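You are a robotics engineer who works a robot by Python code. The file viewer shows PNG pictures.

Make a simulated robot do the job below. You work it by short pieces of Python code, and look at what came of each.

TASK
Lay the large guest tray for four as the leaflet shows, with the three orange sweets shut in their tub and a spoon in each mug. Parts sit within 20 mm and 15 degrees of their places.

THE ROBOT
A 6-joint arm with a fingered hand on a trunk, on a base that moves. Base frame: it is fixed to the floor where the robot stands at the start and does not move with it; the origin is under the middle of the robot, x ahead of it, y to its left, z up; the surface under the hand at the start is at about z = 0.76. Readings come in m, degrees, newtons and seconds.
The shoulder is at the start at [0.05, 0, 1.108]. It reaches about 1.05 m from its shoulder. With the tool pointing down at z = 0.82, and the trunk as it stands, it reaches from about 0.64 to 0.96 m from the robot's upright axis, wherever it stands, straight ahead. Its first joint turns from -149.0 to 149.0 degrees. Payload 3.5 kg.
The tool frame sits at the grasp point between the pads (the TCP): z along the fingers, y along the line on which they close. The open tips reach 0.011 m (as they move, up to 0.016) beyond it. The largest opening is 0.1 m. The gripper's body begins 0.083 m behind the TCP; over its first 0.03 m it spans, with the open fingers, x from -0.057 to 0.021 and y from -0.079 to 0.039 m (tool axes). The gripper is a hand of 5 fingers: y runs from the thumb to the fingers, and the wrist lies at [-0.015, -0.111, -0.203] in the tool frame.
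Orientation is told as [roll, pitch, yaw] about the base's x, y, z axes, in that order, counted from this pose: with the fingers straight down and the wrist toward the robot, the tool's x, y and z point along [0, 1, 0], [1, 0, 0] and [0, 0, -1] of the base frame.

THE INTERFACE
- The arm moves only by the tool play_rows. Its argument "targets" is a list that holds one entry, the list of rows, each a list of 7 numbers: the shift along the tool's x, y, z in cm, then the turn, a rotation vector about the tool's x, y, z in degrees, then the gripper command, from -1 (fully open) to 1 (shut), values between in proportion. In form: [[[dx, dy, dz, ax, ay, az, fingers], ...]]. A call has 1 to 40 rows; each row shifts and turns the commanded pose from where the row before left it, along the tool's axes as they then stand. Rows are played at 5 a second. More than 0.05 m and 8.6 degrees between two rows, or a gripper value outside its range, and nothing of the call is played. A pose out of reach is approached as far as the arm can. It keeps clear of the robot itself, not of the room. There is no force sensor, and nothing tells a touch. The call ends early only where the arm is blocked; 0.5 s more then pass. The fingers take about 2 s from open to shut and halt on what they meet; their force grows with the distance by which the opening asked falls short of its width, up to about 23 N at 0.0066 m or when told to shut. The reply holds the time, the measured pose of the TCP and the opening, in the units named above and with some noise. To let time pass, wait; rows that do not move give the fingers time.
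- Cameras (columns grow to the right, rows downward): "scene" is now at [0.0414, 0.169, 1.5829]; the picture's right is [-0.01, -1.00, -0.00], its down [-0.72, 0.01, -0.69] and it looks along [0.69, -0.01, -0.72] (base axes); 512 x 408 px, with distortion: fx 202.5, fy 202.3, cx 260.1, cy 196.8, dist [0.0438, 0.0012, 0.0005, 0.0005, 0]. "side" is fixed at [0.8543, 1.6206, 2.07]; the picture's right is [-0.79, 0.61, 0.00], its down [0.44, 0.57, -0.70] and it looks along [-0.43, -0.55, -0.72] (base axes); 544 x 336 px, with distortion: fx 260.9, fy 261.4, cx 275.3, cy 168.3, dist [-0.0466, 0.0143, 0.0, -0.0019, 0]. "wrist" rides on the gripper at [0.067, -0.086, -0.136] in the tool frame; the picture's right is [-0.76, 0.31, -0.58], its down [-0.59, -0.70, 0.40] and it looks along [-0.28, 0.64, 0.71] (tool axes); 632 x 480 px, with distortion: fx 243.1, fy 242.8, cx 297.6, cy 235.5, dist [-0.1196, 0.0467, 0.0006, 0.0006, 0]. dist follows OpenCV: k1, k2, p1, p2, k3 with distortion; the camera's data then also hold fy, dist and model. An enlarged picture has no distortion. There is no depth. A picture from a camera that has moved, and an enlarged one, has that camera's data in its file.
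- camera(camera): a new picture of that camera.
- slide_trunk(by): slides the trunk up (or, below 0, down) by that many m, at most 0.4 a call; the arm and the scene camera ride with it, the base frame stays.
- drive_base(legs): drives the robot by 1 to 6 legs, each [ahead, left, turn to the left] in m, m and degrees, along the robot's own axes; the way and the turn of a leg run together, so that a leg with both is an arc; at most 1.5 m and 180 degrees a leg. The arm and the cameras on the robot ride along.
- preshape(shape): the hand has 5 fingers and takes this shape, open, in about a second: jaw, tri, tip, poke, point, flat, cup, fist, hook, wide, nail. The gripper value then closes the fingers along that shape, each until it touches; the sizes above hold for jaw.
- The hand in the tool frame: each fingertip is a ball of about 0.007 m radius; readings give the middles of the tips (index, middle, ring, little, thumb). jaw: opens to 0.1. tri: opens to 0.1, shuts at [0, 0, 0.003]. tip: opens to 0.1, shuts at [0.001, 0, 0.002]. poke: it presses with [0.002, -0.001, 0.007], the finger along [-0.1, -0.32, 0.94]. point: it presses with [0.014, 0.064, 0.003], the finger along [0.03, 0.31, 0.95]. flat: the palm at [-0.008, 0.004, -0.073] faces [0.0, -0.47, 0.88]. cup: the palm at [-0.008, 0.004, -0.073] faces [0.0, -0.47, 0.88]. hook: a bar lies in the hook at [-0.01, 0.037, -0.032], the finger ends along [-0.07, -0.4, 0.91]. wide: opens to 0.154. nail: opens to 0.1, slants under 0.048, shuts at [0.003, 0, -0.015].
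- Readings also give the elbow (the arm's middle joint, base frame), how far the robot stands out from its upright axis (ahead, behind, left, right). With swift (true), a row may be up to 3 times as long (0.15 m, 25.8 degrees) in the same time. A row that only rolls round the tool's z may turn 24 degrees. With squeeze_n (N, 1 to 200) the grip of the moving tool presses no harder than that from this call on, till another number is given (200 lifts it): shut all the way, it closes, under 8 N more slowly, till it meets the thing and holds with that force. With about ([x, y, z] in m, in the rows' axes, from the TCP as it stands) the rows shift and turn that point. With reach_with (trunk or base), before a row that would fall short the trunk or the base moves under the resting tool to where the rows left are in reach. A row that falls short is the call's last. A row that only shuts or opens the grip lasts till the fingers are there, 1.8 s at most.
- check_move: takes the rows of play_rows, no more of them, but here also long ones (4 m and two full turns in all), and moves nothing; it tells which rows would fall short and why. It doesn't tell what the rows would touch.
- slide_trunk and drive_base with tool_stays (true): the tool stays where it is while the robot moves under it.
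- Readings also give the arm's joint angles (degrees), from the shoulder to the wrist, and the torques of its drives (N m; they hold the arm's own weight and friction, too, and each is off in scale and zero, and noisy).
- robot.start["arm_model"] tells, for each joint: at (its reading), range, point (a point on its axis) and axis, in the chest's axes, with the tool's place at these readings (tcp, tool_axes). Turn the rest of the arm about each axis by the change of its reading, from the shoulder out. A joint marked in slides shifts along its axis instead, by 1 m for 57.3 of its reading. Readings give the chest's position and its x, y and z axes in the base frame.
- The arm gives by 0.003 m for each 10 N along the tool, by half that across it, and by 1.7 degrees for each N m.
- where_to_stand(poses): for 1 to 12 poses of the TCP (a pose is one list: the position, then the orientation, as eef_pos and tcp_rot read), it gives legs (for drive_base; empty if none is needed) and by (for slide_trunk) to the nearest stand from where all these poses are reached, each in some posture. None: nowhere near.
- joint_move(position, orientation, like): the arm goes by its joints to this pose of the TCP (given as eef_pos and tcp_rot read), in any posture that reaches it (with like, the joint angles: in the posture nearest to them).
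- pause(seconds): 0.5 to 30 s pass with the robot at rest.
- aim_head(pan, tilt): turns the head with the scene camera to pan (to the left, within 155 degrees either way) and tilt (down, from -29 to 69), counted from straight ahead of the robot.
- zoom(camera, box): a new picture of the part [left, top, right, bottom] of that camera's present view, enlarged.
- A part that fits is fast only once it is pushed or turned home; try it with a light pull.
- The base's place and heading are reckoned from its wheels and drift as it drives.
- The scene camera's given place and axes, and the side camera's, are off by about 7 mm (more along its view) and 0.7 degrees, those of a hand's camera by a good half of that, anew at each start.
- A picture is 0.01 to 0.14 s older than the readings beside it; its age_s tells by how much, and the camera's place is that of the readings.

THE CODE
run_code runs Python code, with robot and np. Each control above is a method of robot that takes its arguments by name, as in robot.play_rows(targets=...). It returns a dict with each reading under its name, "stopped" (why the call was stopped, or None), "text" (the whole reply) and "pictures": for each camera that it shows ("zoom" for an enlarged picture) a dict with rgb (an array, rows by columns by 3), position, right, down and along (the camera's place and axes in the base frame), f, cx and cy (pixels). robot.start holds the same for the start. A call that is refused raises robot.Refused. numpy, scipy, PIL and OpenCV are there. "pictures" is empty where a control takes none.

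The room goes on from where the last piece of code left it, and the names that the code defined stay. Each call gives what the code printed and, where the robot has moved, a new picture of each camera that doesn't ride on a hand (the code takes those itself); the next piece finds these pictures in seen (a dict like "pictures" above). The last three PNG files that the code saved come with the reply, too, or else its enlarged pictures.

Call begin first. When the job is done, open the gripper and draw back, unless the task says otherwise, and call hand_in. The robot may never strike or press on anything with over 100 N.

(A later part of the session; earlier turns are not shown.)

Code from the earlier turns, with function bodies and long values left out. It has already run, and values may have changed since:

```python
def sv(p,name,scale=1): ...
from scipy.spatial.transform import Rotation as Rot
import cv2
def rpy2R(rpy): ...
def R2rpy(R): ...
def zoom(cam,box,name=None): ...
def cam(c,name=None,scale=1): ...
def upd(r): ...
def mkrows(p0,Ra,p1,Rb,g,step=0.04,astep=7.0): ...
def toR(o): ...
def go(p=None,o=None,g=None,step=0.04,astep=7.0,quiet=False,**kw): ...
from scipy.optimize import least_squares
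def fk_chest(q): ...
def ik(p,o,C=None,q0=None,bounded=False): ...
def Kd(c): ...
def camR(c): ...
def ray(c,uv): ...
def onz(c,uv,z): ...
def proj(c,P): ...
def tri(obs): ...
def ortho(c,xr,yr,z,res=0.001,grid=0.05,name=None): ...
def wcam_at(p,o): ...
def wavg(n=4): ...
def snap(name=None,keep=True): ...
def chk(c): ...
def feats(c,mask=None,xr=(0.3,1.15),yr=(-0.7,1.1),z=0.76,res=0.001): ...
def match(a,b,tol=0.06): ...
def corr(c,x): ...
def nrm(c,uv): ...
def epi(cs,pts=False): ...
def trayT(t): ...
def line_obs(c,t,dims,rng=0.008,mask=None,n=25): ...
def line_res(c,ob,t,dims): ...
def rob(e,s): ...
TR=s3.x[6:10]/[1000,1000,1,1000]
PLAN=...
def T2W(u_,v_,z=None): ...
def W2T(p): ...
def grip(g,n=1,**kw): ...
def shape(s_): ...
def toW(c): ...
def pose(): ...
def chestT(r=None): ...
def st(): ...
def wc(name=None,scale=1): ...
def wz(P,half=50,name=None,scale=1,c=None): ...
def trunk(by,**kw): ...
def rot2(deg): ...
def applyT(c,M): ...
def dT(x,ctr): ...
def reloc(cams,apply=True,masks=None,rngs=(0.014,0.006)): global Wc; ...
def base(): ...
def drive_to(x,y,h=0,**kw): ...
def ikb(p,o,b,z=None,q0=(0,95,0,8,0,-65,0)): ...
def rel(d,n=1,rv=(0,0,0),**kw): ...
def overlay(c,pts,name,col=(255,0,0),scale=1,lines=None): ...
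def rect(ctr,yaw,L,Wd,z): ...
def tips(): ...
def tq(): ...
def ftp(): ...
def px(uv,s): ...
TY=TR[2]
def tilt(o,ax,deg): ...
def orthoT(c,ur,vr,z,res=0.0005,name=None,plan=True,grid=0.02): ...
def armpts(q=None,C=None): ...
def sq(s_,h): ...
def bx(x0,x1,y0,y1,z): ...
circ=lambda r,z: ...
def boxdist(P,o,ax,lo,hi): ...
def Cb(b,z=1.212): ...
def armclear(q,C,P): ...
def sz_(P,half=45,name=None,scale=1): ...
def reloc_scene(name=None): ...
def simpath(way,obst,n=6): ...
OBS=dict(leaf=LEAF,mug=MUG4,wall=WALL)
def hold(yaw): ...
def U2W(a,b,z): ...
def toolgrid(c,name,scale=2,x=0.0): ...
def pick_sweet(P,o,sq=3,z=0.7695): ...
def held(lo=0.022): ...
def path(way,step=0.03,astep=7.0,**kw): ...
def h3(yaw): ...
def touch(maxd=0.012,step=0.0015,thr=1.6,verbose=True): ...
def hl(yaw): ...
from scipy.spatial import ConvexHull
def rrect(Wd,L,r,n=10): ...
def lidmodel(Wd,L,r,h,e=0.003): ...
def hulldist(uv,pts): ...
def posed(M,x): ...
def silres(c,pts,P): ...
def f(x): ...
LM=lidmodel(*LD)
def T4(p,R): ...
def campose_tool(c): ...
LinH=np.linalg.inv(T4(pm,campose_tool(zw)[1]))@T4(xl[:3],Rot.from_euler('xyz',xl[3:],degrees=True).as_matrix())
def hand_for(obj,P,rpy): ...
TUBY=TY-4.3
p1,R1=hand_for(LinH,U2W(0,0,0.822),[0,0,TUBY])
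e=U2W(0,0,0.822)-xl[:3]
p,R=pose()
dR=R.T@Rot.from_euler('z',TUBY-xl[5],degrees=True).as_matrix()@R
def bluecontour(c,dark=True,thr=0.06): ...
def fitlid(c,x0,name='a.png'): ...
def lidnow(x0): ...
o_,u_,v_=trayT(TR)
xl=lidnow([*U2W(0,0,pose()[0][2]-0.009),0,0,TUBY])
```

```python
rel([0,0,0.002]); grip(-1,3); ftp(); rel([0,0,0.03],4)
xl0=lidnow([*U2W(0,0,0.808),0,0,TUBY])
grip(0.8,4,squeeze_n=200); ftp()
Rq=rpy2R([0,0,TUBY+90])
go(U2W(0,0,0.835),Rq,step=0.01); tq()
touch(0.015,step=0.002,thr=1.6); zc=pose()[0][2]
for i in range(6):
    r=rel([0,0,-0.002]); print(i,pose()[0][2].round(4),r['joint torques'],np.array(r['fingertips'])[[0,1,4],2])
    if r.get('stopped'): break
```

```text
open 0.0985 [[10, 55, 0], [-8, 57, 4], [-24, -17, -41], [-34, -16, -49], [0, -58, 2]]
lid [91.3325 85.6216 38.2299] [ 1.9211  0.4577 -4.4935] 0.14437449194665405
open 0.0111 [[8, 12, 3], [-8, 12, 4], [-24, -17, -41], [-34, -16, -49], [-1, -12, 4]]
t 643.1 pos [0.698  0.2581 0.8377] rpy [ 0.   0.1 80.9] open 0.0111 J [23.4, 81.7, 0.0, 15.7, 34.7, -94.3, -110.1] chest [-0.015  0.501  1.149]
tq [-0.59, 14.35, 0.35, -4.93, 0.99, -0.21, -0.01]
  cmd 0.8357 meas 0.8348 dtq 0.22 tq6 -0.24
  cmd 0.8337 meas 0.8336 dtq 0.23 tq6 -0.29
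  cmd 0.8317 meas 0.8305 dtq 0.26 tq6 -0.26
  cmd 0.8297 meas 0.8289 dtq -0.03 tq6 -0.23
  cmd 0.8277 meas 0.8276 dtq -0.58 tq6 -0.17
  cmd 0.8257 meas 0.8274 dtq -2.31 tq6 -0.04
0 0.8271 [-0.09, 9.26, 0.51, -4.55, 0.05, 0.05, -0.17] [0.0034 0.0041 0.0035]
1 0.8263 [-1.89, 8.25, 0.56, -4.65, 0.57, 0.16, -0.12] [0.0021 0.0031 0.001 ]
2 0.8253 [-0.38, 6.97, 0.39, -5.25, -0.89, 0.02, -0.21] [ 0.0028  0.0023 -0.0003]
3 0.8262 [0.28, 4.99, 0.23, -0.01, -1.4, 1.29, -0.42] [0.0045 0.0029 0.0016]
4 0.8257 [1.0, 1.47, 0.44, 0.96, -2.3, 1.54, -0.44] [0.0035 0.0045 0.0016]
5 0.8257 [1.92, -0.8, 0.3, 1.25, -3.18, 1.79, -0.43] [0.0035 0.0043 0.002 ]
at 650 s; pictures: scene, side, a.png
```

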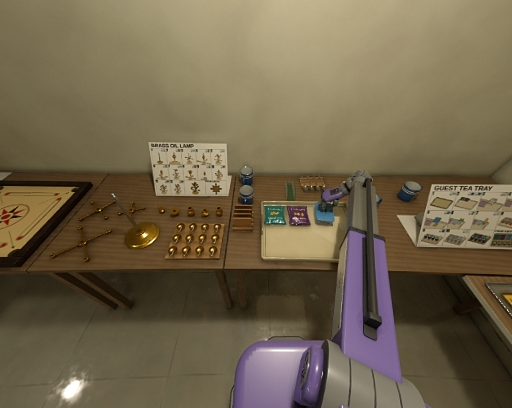

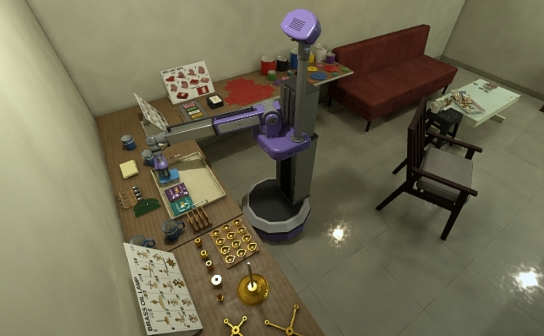

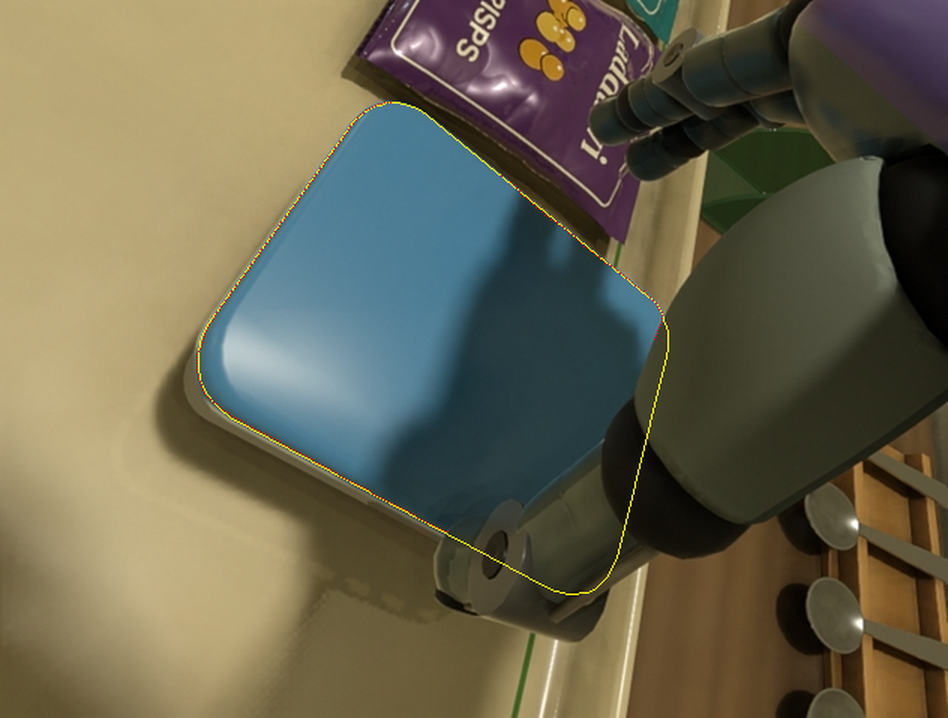

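```python
rel([0,0,0.014],3); rel([0,0,0.025],3); grip(-1,3); ftp()
Rp=hl(TUBY+90)
go(U2W(0,0,0.845),Rp)
xl1=lidnow([*U2W(0,0,0.806),0,0,TUBY])
s0=sz_(U2W(0,0,0.80),30)
go(U2W(-0.001,0,0.825),Rp,step=0.01); go(U2W(-0.001,0,0.8135),Rp,step=0.005); tq()
grip(1,1,squeeze_n=5); grip(1,6); ftp(); print(tips()[[0,1,4]])
s1=sz_(U2W(0,0,0.80),30)
rel([0,0,0.009],3); ftp(); tq()
s2=sz_(U2W(0,0,0.80),30)
sv(np.hstack([cv2.resize(x['rgb'][140:340,160:370],None,fx=3,fy=3,interpolation=cv2.INTER_CUBIC) for x in(s1,s2)]),'b.png')
wz(U2W(0,0,0.81),115,'c.png',1.5);
```

```text
open 0.0997 [[9, 55, 0], [-9, 56, 4], [-22, -18, -42], [-33, -15, -49], [0, -58, 3]]
t 655.2 pos [0.6977 0.262  0.8445] rpy [-9.8  0.  80.9] open 0.0997 J [24.2, 81.9, 0.0, 13.8, 37.8, -87.8, -116.5] chest [-0.015  0.5    1.151]
lid [81.8439 81.1468 51.2197] [10.6961 10.0654 -2.3847] 0.1137042695523594
t 656.0 pos [0.6981 0.2603 0.8248] rpy [-10.2   0.   81. ] open 0.0997 J [24.3, 80.3, 0.0, 13.9, 38.0, -86.3, -117.8] chest [-0.015  0.5    1.151]
t 657.1 pos [0.6985 0.2616 0.8184] rpy [-10.2  -1.   80.3] open 0.1002 J [24.4, 79.6, 0.0, 14.0, 39.0, -85.9, -117.7] chest [-0.016  0.5    1.151]
tq [1.19, 8.7, 0.54, -3.09, -1.37, 0.57, -0.16]
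open 0.0854 [[8, 55, 1], [-9, 54, 4], [-23, -19, -54], [-32, -17, -62], [0, -39, 4]]
[[0.7003 0.3191 0.819 ]
 [0.7167 0.3159 0.8192]
 [0.6926 0.2256 0.8155]]
open 0.0843 [[10, 52, 1], [-10, 54, 4], [-23, -19, -54], [-32, -17, -62], [0, -39, 4]]
tq [-0.4, 14.45, 0.55, -6.2, 0.64, 0.03, -0.07]
at 663 s; pictures: scene, side, a.png, b.png, c.png
```

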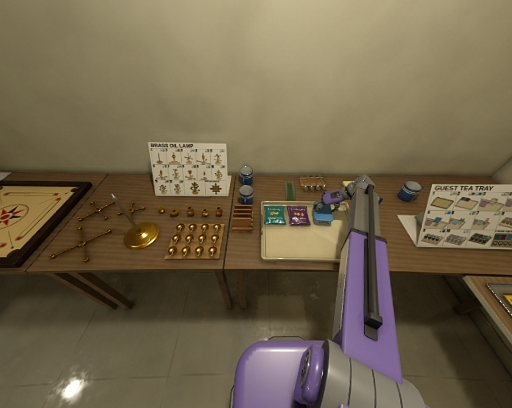

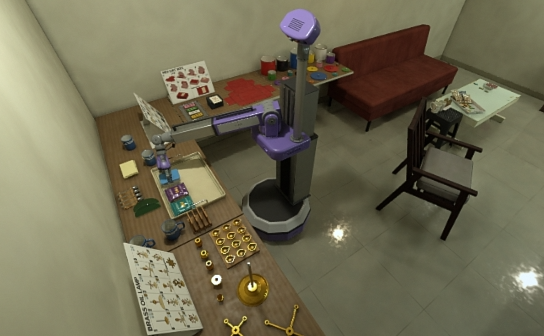

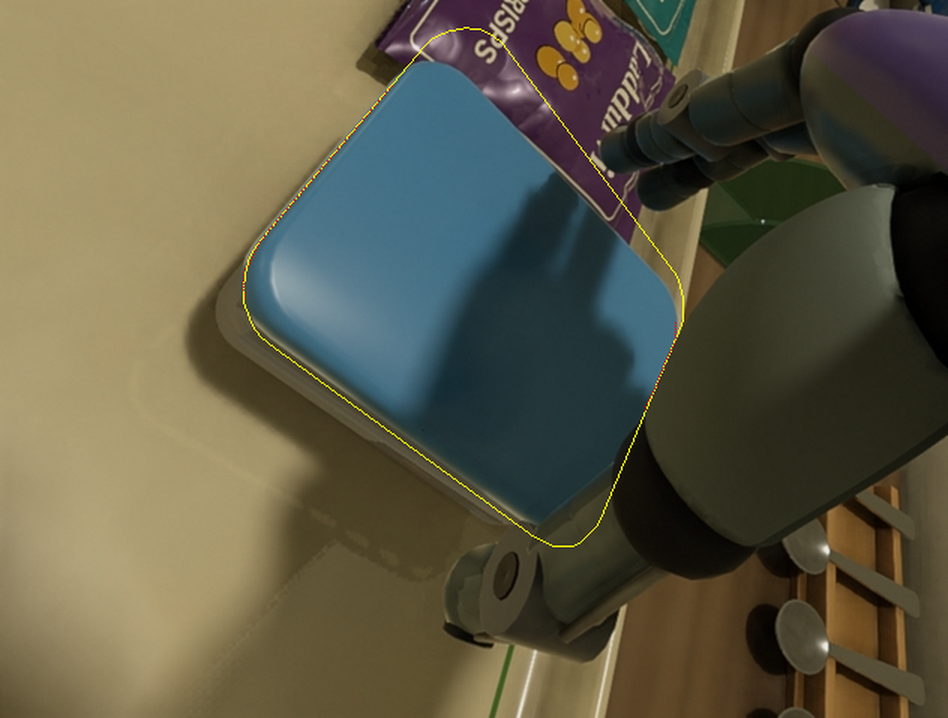

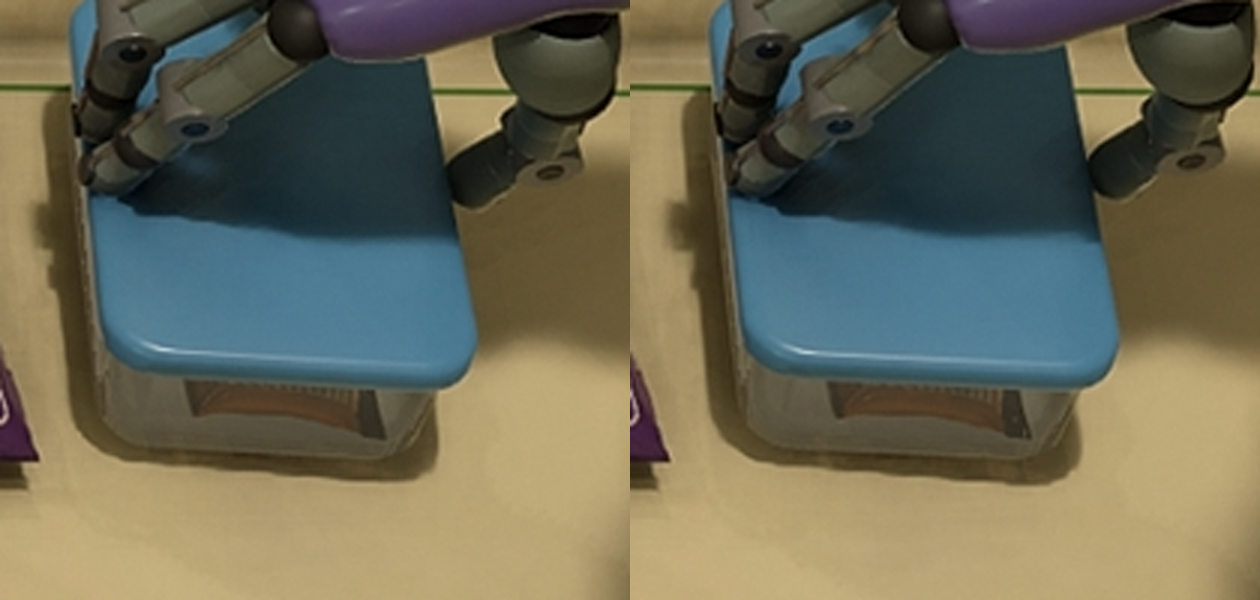

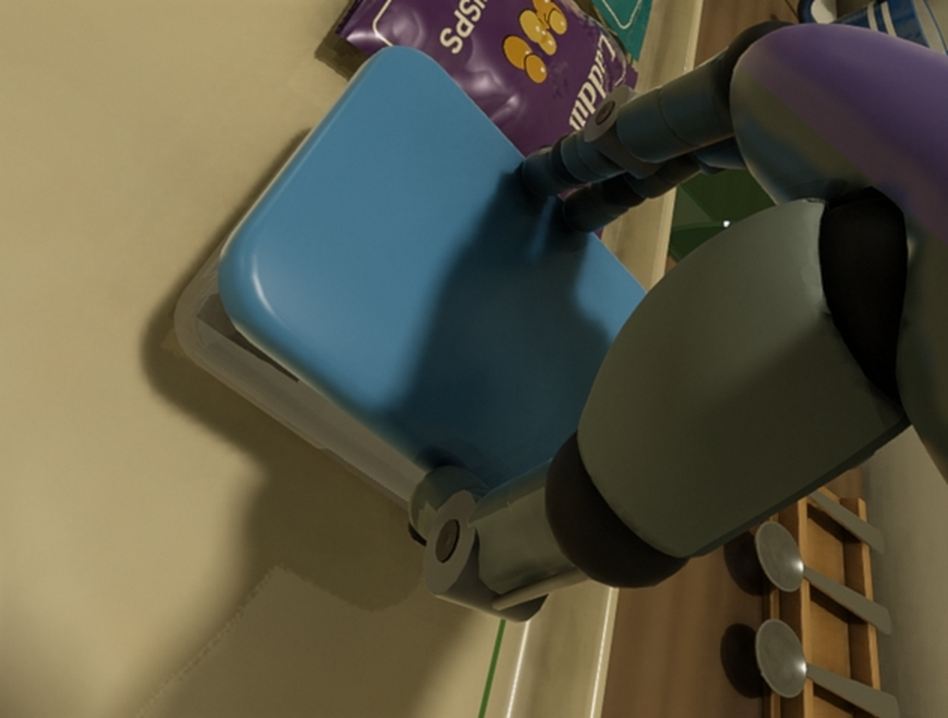

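```python
rel([0,0,-0.004],2); tq(); grip(-0.9,1); rel([0,0,0.004]); grip(-1,2); rel([0,0,0.025],3)
go(U2W(-0.005,0.01,0.87),Rp)
xl1=lidnow([*U2W(-0.012,0,0.806),0,0,TUBY+2])
c=wc(); orthoT(c,[0.0,0.16],[0.0,0.17],0.813,0.00025,'b.png',grid=0.01);
```

```text
tq [-0.6, 10.31, 0.21, -4.5, -0.03, 0.08, -0.21]
t 677.0 pos [0.7099 0.2631 0.8693] rpy [-9.9  0.2 80.4] open 0.0982 J [23.6, 83.9, 0.0, 14.0, 37.7, -88.6, -114.4] chest [-0.015  0.5    1.15 ]
lid [85.3987 86.4061 41.3529] [ 0.1364  0.3994 -5.648 ] 0.12055809282166953
at 677 s; pictures: scene, side, a.png, b.png
```

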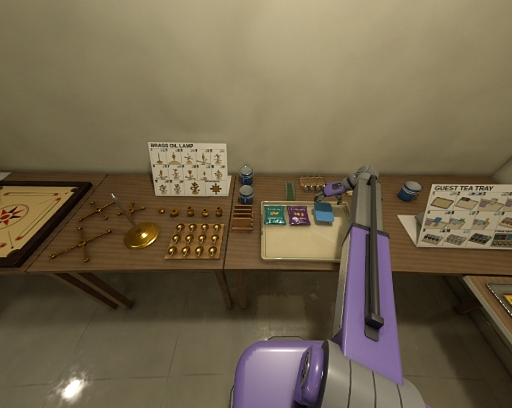

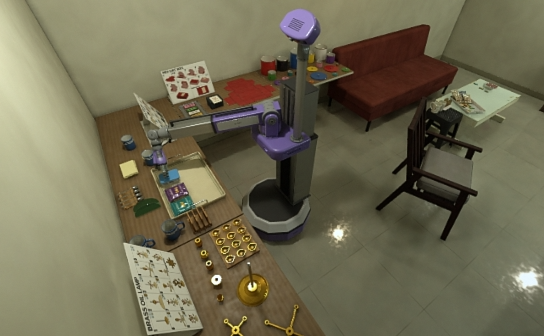

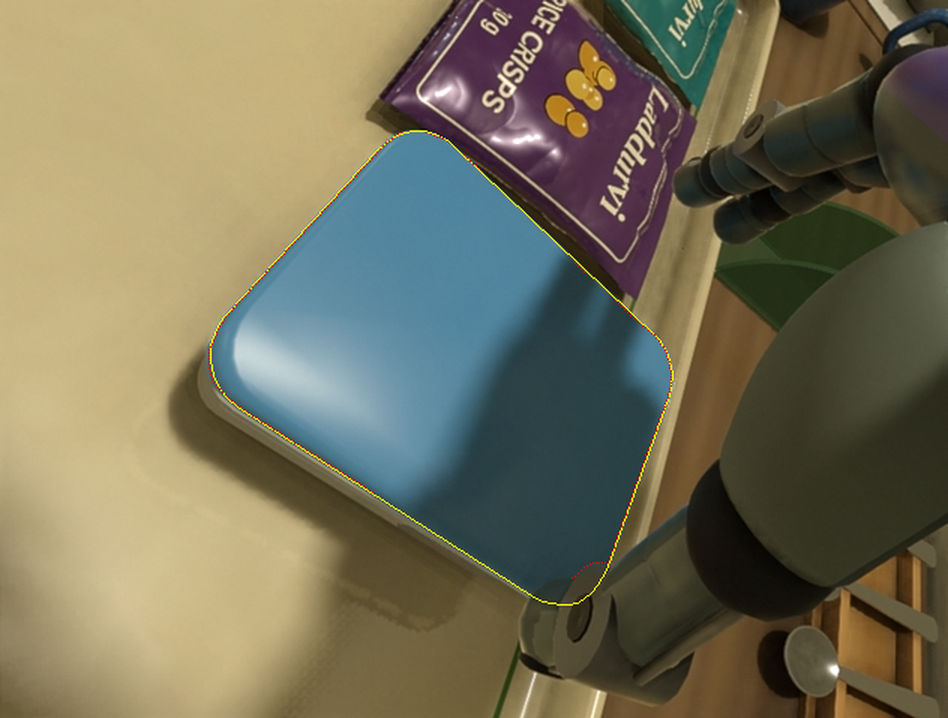

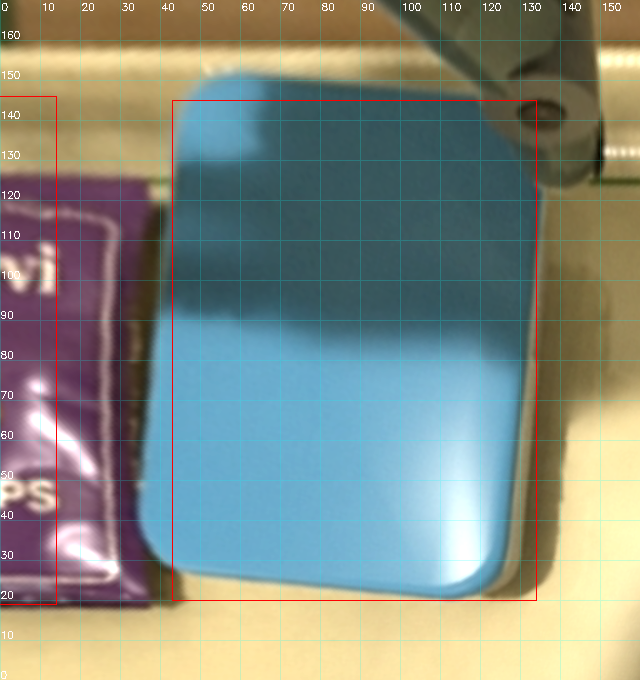

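```python
TUB=T2W(0.0854,0.0864); TUBY=TY-5.6; Rp=hl(TUBY+90)
go(U2W(0,0,0.835),Rp,step=0.015); go(U2W(0,0,0.8145),Rp,step=0.005); tq(); print(tips()[[0,1,4]])
grip(1,1,squeeze_n=5); grip(1,6); ftp(); print(tips()[[0,1,4]])
s1=sz_(U2W(0,0,0.80),30); w1=wz(U2W(0,0,0.81),115)
rel([0,0,0.010],4); ftp(); tq()
s2=sz_(U2W(0,0,0.80),30); w2_=wz(U2W(0,0,0.82),115)
sv(np.hstack([cv2.resize(x['rgb'][130:330,160:370],None,fx=3,fy=3,interpolation=cv2.INTER_CUBIC) for x in(s1,s2)]),'b.png')
sv(np.hstack([w1['rgb'],w2_['rgb']]),'c.png')
```

```text
t 678.0 pos [0.6966 0.2686 0.8343] rpy [-10.3  -0.4  79.7] open 0.0982 J [23.8, 80.9, 0.0, 13.5, 38.6, -85.9, -116.2] chest [-0.015  0.5    1.15 ]
t 679.1 pos [0.6996 0.2681 0.8149] rpy [-9.7  0.2 79.3] open 0.0982 J [23.6, 79.6, 0.0, 13.8, 37.9, -84.7, -116.2] chest [-0.015  0.5    1.15 ]
tq [-0.15, 13.93, 0.27, -6.53, 0.89, -0.05, -0.05]
[[0.7014 0.3242 0.8134]
 [0.7192 0.3221 0.8128]
 [0.6892 0.2117 0.8126]]
open 0.0891 [[8, 53, 1], [-9, 52, 4], [-22, -20, -52], [-30, -16, -60], [0, -51, 3]]
[[0.7011 0.3218 0.8125]
 [0.7183 0.3171 0.8119]
 [0.69   0.2183 0.8118]]
open 0.0891 [[8, 53, 1], [-9, 52, 4], [-22, -20, -52], [-30, -16, -60], [0, -51, 3]]
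tq [0.13, 14.65, 0.43, -6.36, 1.12, -0.25, -0.05]
at 683 s; pictures: scene, side, b.png, c.png
```

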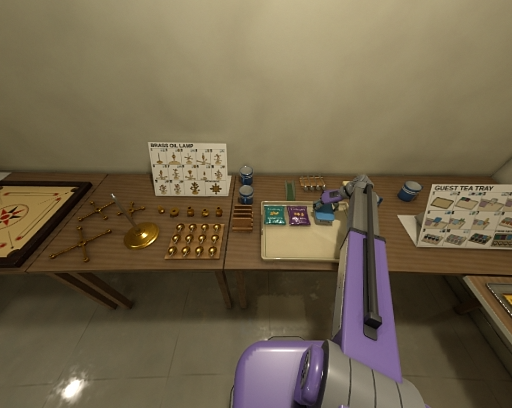

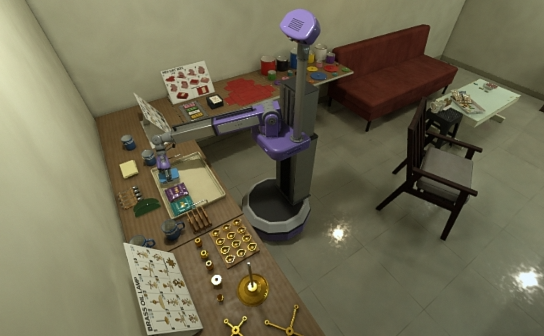

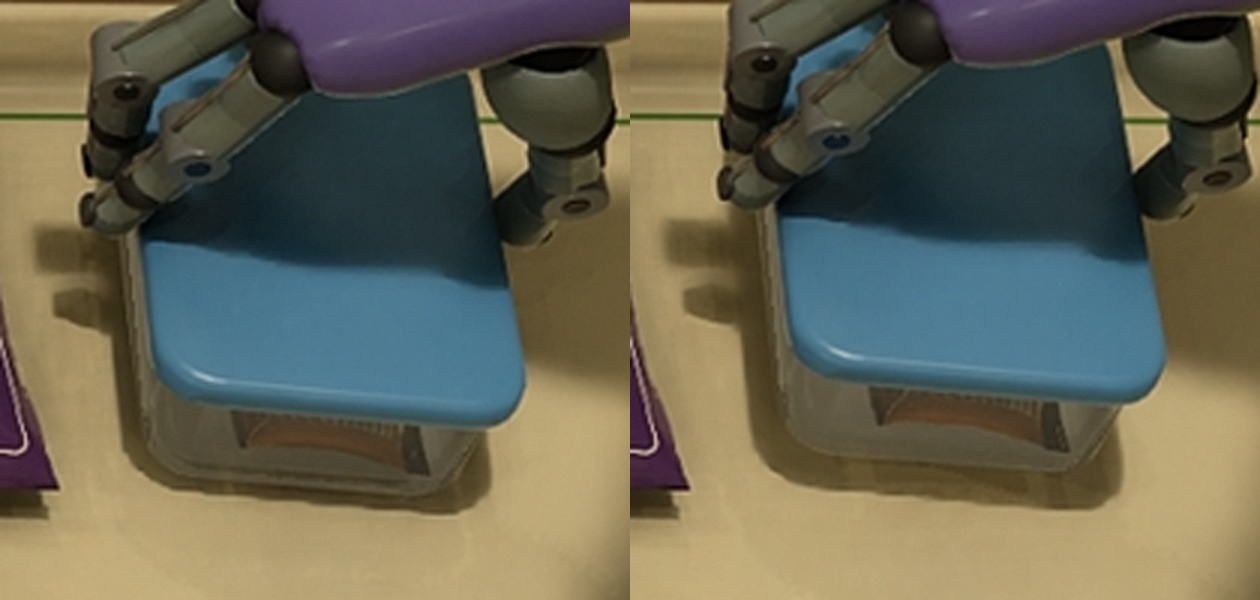

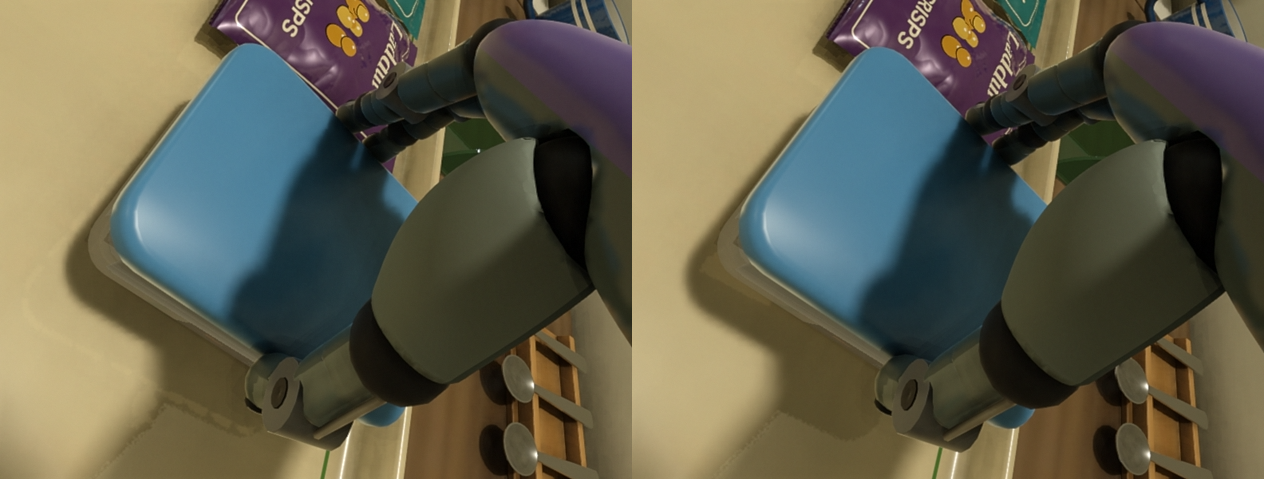

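```python
xl=lidnow([*U2W(0,0,0.818),0,0,TUBY])
def shift_obj(xcur,P,yaw):
    p,R=pose(); Rz=Rot.from_euler('z',yaw-xcur[5],degrees=True).as_matrix()
    p1=np.array([P[0],P[1],xcur[2]])+Rz@(p-xcur[:3]); return p1,Rz@R
p1,R1=shift_obj(xl,T2W(*PLAN['tub']),TY); go(p1,R1,step=0.003,astep=2)
touch(0.014,step=0.002,thr=1.3)
rel([0,0,0.001]); grip(-1,3); rel([0,0,0.03],4); rel([0,0,0.03],1)
xl=lidnow([*T2W(*PLAN['tub'],0.808),0,0,TY])
```

```text
lid [86.7988 84.3011 51.2925] [-0.5233 -0.0802 -6.0383] 0.11630708462745976
t 684.3 pos [0.6982 0.2669 0.8256] rpy [-9.5  0.2 85.2] open 0.0891 J [23.6, 80.5, 0.0, 14.3, 37.2, -88.9, -120.1] chest [-0.015  0.5    1.15 ]
  cmd 0.8236 meas 0.8243 dtq 0.09 tq6 -0.25
  cmd 0.8216 meas 0.8217 dtq -0.40 tq6 -0.19
  cmd 0.8196 meas 0.8198 dtq -0.25 tq6 -0.16
  cmd 0.8176 meas 0.8177 dtq -0.14 tq6 -0.21
  cmd 0.8156 meas 0.8161 dtq -0.92 tq6 -0.17
  cmd 0.8136 meas 0.8141 dtq -2.03 tq6 -0.15
lid [87.7097 83.8319 40.7382] [0.6653 0.4308 0.1608] 0.13010184230858884
at 692 s; pictures: scene, side, a.png
```

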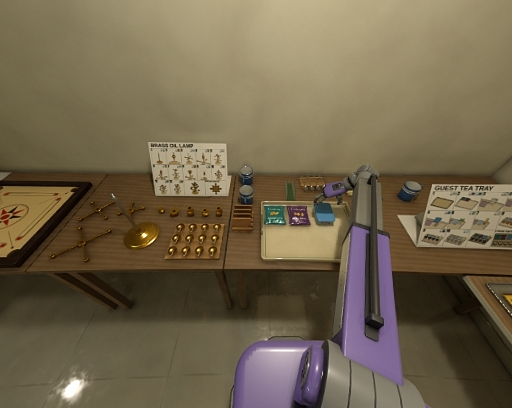

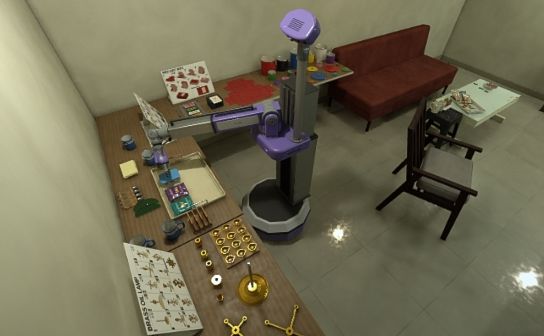

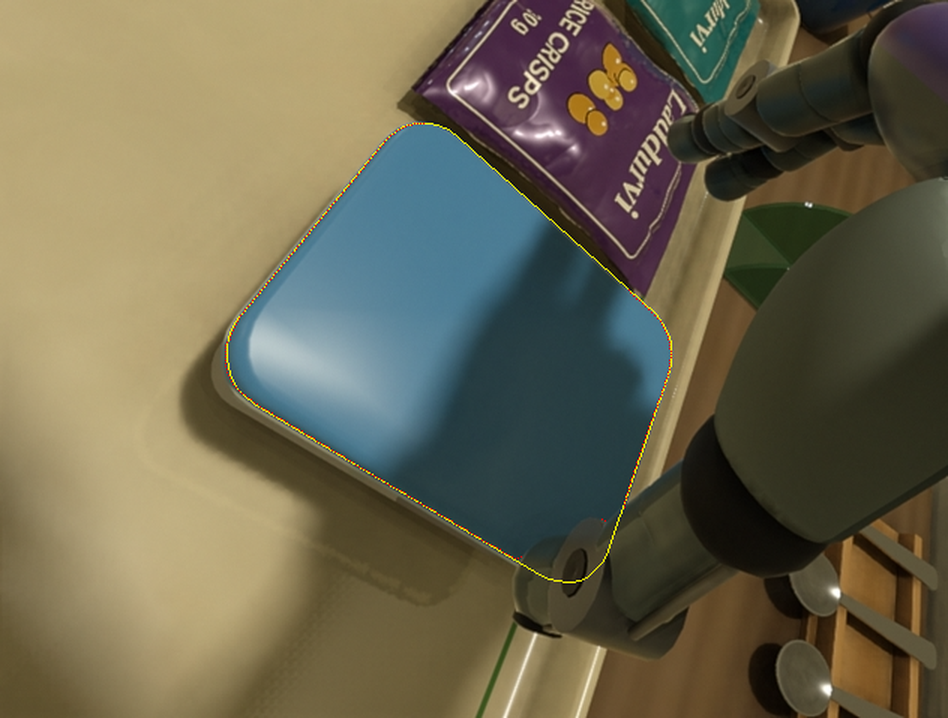

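```python
go([0.70,0.33,0.95],[0,0,50]); shape('jaw')
drive_to(0.07,0.25,-5,tool_stays=True); reloc_scene()
go([0.88,0.36,0.93],[0,0,20]); c=wc(); reloc([c],apply=False); H1=wz([0.90,0.408,0.79],95)
go([0.93,0.36,0.93],[0,0,70]); c=wc(); reloc([c],apply=False); H2=wz([0.90,0.408,0.79],95)
sv(np.hstack([H1['rgb'],H2['rgb']]),'a.png')
Hs=sz_([0.90,0.408,0.79],34,'c.png',1.5)
sv(np.clip(np.hstack([ortho(cc,[0.80,1.01],[0.34,0.48],0.762,res=0.0003,grid=0.01) for cc in (H1,H2)])*1.4,0,255).astype(np.uint8),'b.png')
```

```text
t 693.7 pos [0.6992 0.3301 0.9512] rpy [-0.2 -0.5 50.1] open 0.0997 J [19.0, 90.3, 0.0, 10.2, 36.3, -80.2, -76.8] chest [-0.015  0.501  1.15 ]
base [0.07  0.249] [0.0713, 0.2538, -4.9]
reloc [-2.19  3.89  0.15] inliers R,L,back,front [0, 23, 3, 33] of 59 med 0.03
t 702.7 pos [0.8804 0.3591 0.9297] rpy [ 0.1  0.2 20. ] open 0.0997 J [-9.5, 88.6, 0.0, 10.5, 11.2, -53.1, -18.6] chest [0.072 0.25  1.15 ]
reloc [ 2.   15.27  0.13] inliers R,L,back,front [0, 0, 17, 0] of 17 med 0.04
t 705.0 pos [0.9302 0.3595 0.9295] rpy [ 0.1  0.  70.1] open 0.0997 J [-4.7, 88.8, 0.0, 17.5, 35.4, -77.1, -74.3] chest [0.072 0.25  1.15 ]
reloc [ 0.74 -1.35 -0.05] inliers R,L,back,front [0, 3, 23, 0] of 26 med 0.04
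at 705 s; pictures: scene, side, a.png, c.png, b.png
```

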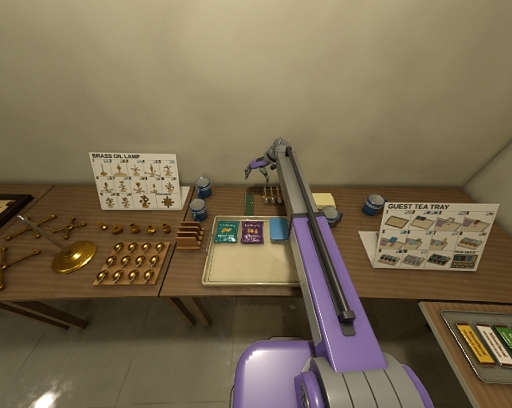

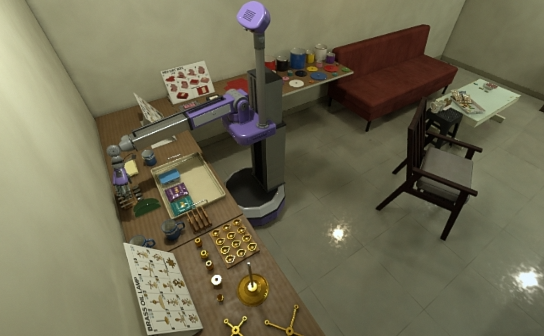

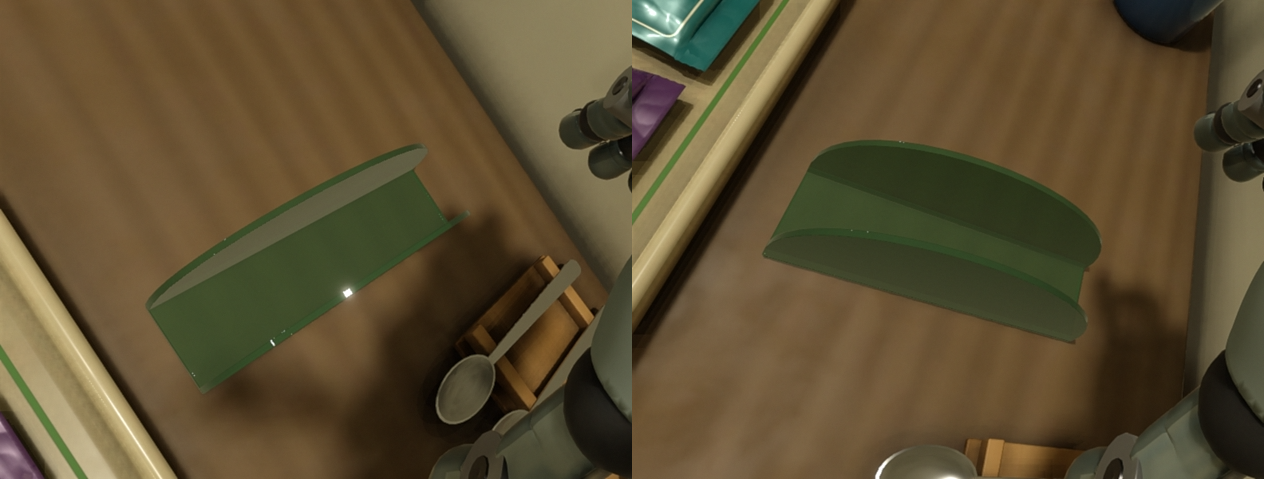

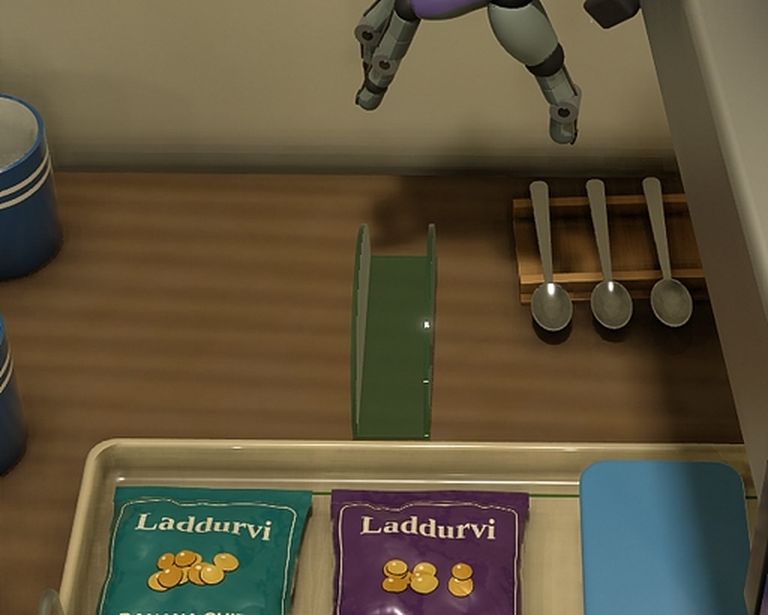

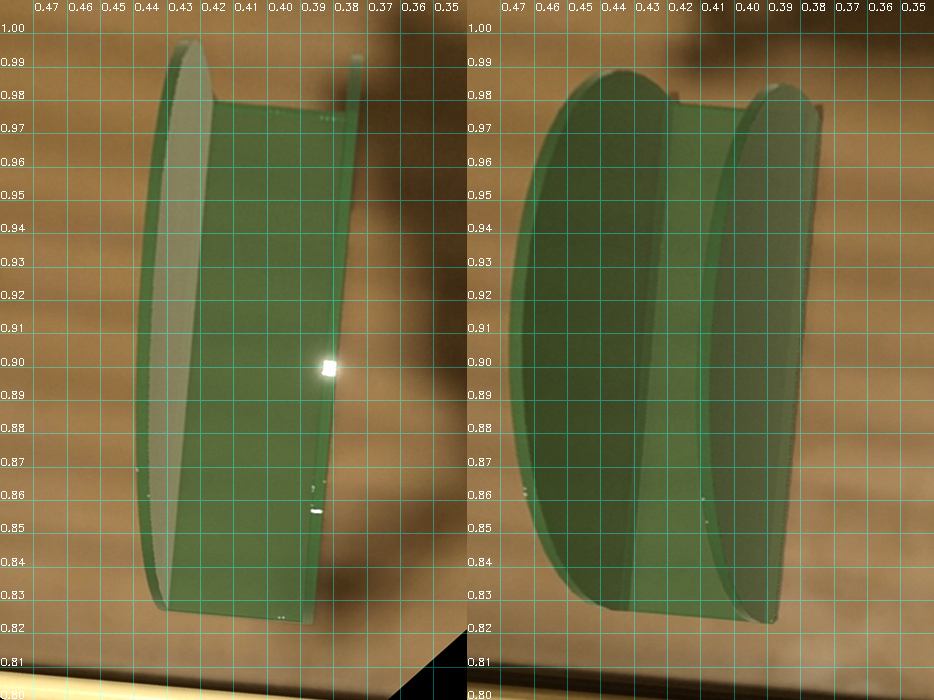

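```python
cp=H2['position']; hh=(cp[2]-0.762)*(1-(0.4255-cp[1])/(0.467-cp[1])); print(cp,hh)
HC=np.array([0.901,0.4026,0.76]); hz=0.762+hh-0.020
Rg=tilt([0,0,85],'y',-5)
way=[([0.901,0.4026,0.88],Rg),([0.901,0.4026,hz],Rg,0.012)]
shape('tri'); grip(-0.35,3,squeeze_n=200); ftp()
if simpath([w_[:2] for w_ in way],OBS): path(way)
tq(); a=wc()
grip(1,1,squeeze_n=8); grip(1,5); ftp(); tq(); print(tips()[[0,1,4]])
rel([0,0,0.012],3); b=wc()
upd(robot.pause(seconds=5)); ftp(); d=wc()
sv(np.hstack([cv2.resize(x['rgb'][150:450,150:400],None,fx=1.8,fy=1.8,interpolation=cv2.INTER_CUBIC) for x in(a,b,d)]),'a.png')
```

```text
[0.8369 0.3018 1.0607] 0.07504067522652741
open 0.0676 [[8, 40, 4], [-10, 41, 4], [-24, -16, -41], [-33, -17, -48], [0, -41, 3]]
path ok True end q [ -7.8  80.5   0.   17.1  37.7 -73.3 -92.1] {'leaf': 0.354, 'mug': 0.485, 'wall': 0.054}
t 709.8 pos [0.9001 0.4037 0.8172] rpy [-4.9  0.  85. ] open 0.0676 J [-7.8, 80.4, 0.0, 17.1, 37.7, -73.3, -92.1] chest [0.072 0.25  1.15 ]
tq [-0.09, 15.9, 0.56, -6.12, 0.87, 0.18, -0.08]
open 0.0404 [[8, 23, 4], [-8, 24, 4], [-24, -20, -53], [-32, -18, -61], [0, -32, 3]]
tq [0.23, 15.96, 0.37, -5.9, 1.02, 0.1, -0.07]
[[0.8949 0.4274 0.8127]
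 [0.9109 0.427  0.8141]
 [0.898  0.3722 0.8141]]
open 0.0377 [[9, 24, 5], [-8, 23, 3], [-22, -20, -55], [-32, -17, -62], [0, -33, 2]]
at 719 s; pictures: scene, side, a.png
```

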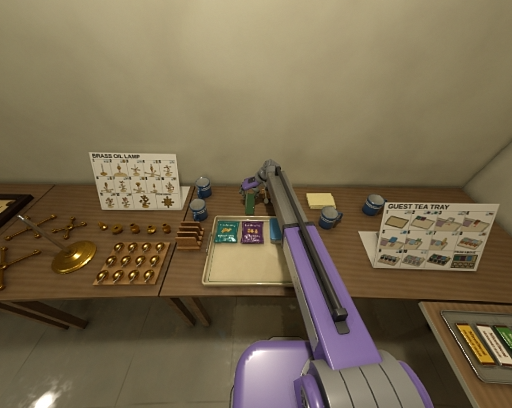

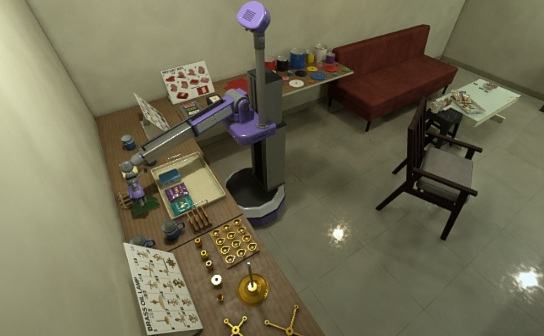

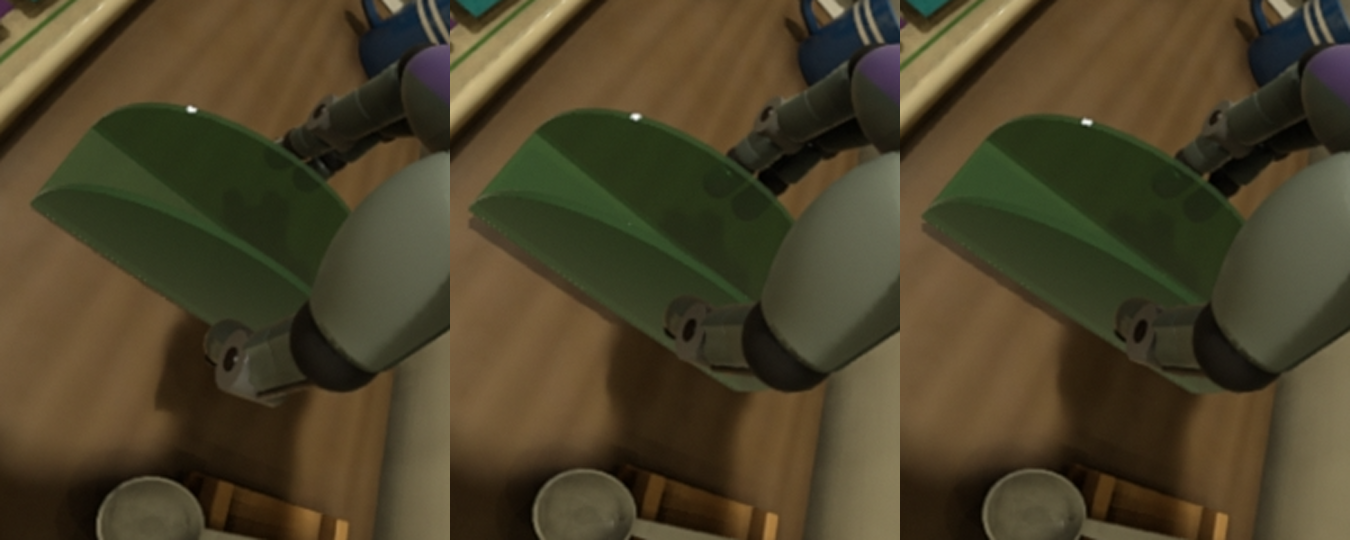

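```python
upd(robot.pause(seconds=4)); ftp(); e=wc()
print(np.abs(e['rgb'][200:330,160:300].astype(float)-d['rgb'][200:330,160:300]).mean(),np.abs(b['rgb'][200:330,160:300].astype(float)-d['rgb'][200:330,160:300]).mean())
tp=T2W(PLAN['holder'][0]-0.0047,PLAN['holder'][1],0.84)
way=[([0.895,0.4026,0.895],Rg),([0.76,0.20,0.895],Rg),([tp[0],tp[1],0.89],Rg),(tp,Rg,0.015)]
if simpath([w_[:2] for w_ in way],OBS): path(way,step=0.025)
ftp(); tq(); c=wc(); reloc([c],apply=False)
zb=pose()[0][2]-(0.8172-0.76)
overlay(c,[],'a.png',scale=2,lines=[rect(T2W(*PLAN['holder']),TY,0.152,0.046,zb)])
zs=sz_(T2W(*PLAN['holder'],0.8),34); overlay(zs,[],'b.png',scale=2,lines=[rect(T2W(*PLAN['holder']),TY,0.152,0.046,zb)]);
```

```text
open 0.0379 [[9, 24, 5], [-8, 23, 3], [-22, -20, -55], [-32, -17, -62], [0, -33, 2]]
3.0385164835164837 3.5556593406593406
path ok True end q [  14.3   79.6    0.     6.2   37.1  -86.  -110.2] {'leaf': 0.155, 'mug': 0.291, 'wall': 0.095}
t 727.3 pos [0.6816 0.1701 0.8407] rpy [-5.  -0.1 85.1] open 0.0383 J [14.5, 79.6, 0.0, 6.2, 37.1, -86.1, -110.3] chest [0.071 0.25  1.15 ]
open 0.0383 [[8, 24, 4], [-8, 23, 3], [-22, -20, -55], [-32, -17, -64], [0, -33, 2]]
tq [-0.06, 12.32, 0.2, -6.72, 1.0, -0.21, -0.1]
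reloc [ 0.55  5.58 -0.05] inliers R,L,back,front [16, 0, 0, 34] of 53 med 0.03
at 727 s; pictures: scene, side, a.png, b.png
```

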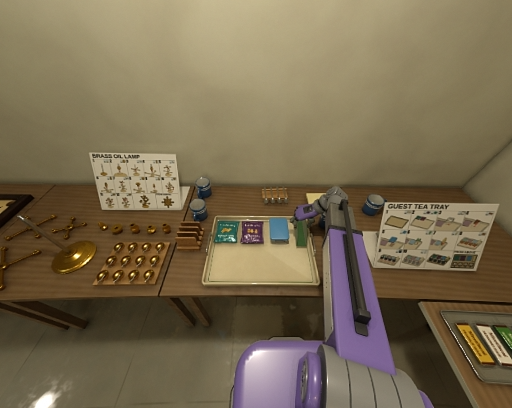

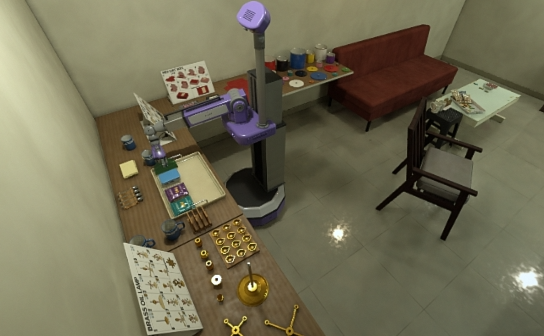

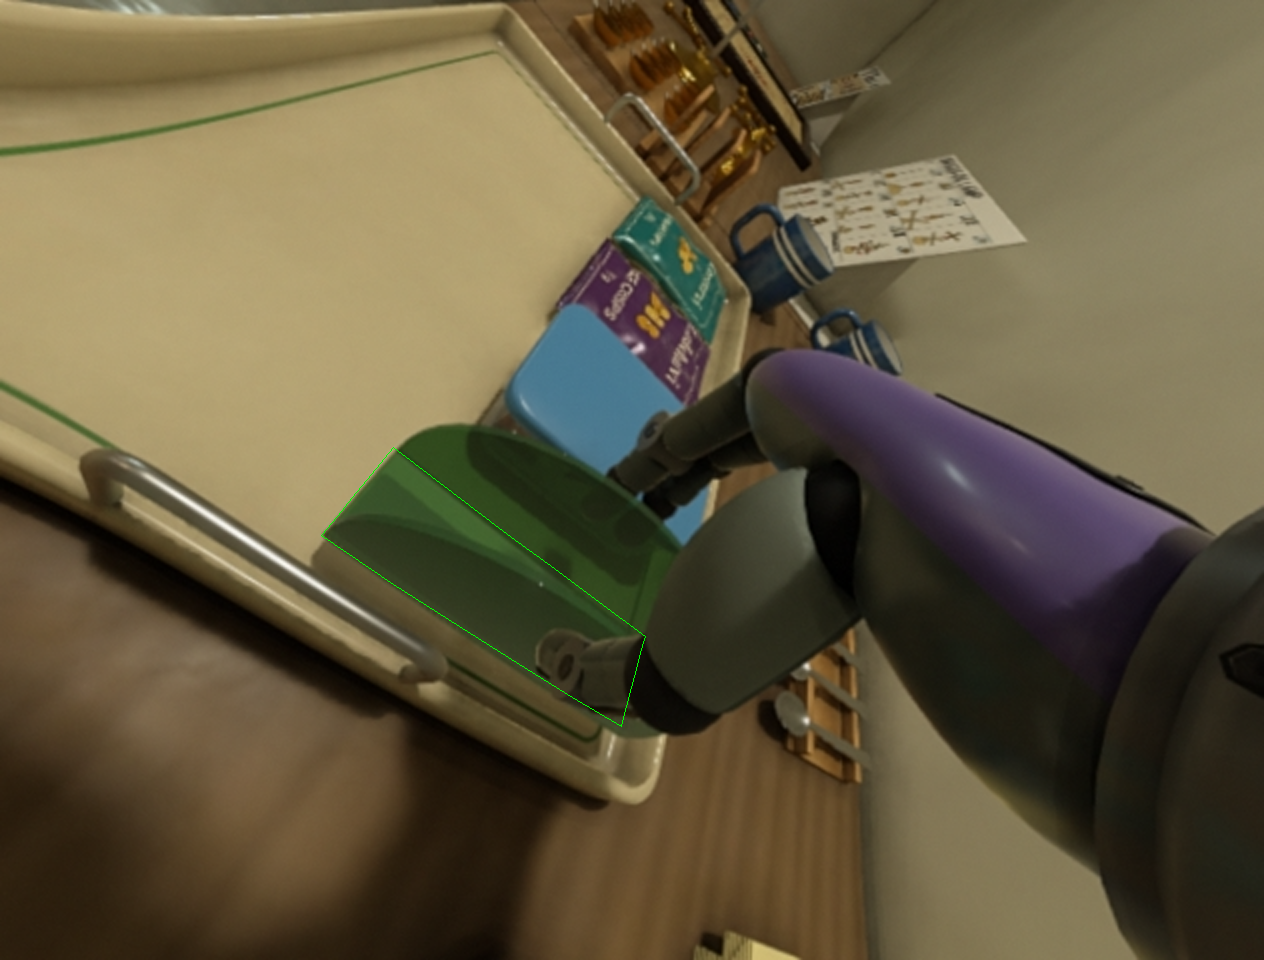

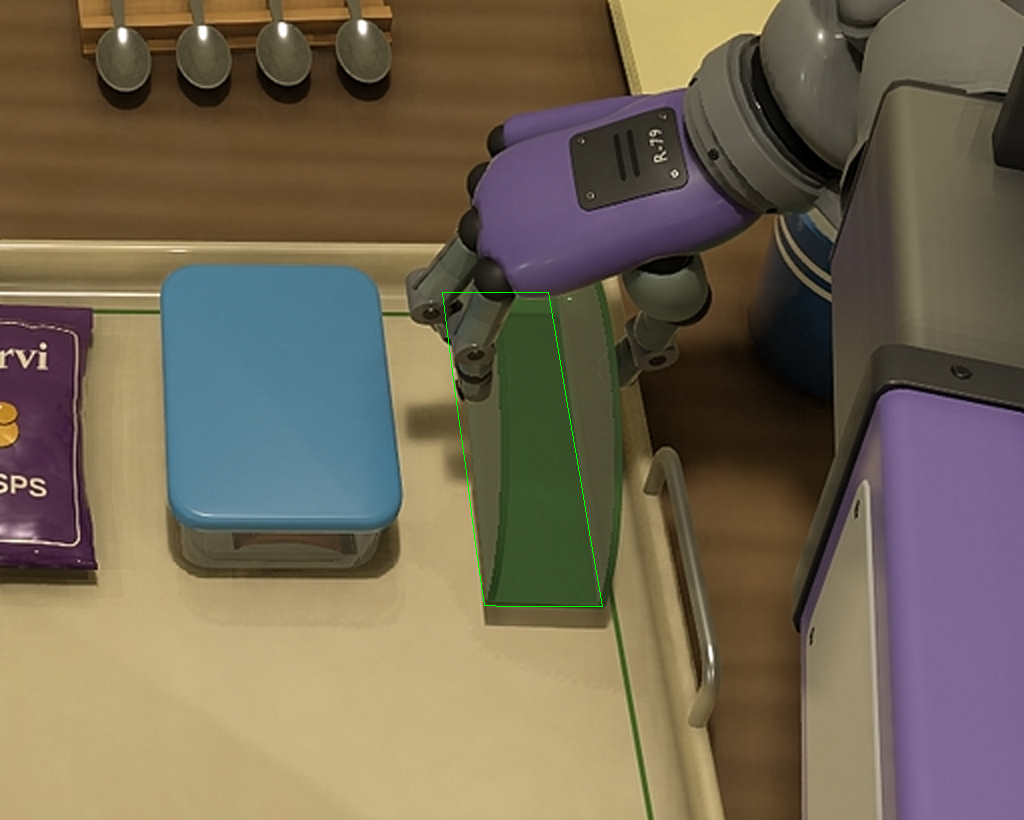

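```python
rel([0,0,-0.009],2); tq(); touch(0.012,step=0.002,thr=1.3)
rel([0,0,0.001]); grip(-0.15,3); ftp(); rel([0,0,0.04],5); rel([0,0,0.04],2)
go([0.78,0.10,0.95],[0,5,20]); c=wc('a.png'); reloc([c],apply=False)
orthoT(c,[0.03,0.27],[-0.03,0.19],0.769,0.0004,'b.png')
go([0.87,-0.03,0.93],[0,0,-10]); N1=wc('c.png')
```

```text
tq [0.4, 11.98, 0.53, -7.7, 1.01, -0.28, -0.19]
  cmd 0.8292 meas 0.8287 dtq -0.05 tq6 -0.16
  cmd 0.8272 meas 0.8266 dtq -0.29 tq6 -0.34
  cmd 0.8252 meas 0.8254 dtq -0.13 tq6 -0.15
  cmd 0.8232 meas 0.8231 dtq 0.05 tq6 -0.13
  cmd 0.8212 meas 0.8220 dtq -1.48 tq6 -0.21
open 0.0583 [[8, 35, 4], [-8, 35, 3], [-24, -17, -41], [-33, -16, -49], [0, -36, 3]]
t 738.2 pos [0.7809 0.1016 0.9491] rpy [-0.3  4.5 20. ] open 0.0579 J [14.0, 91.1, 0.0, 7.2, 21.3, -66.0, -42.8] chest [0.071 0.25  1.15 ]
reloc [-1.25 -8.8   0.18] inliers R,L,back,front [15, 0, 20, 0] of 36 med 0.32
t 739.7 pos [ 0.8697 -0.0303  0.9312] rpy [ 0.4  0.5 -9.7] open 0.0579 J [18.8, 88.7, 0.0, 12.2, 10.2, -53.3, -16.8] chest [0.071 0.249 1.15 ]
at 740 s; pictures: scene, side, a.png, b.png, c.png
```

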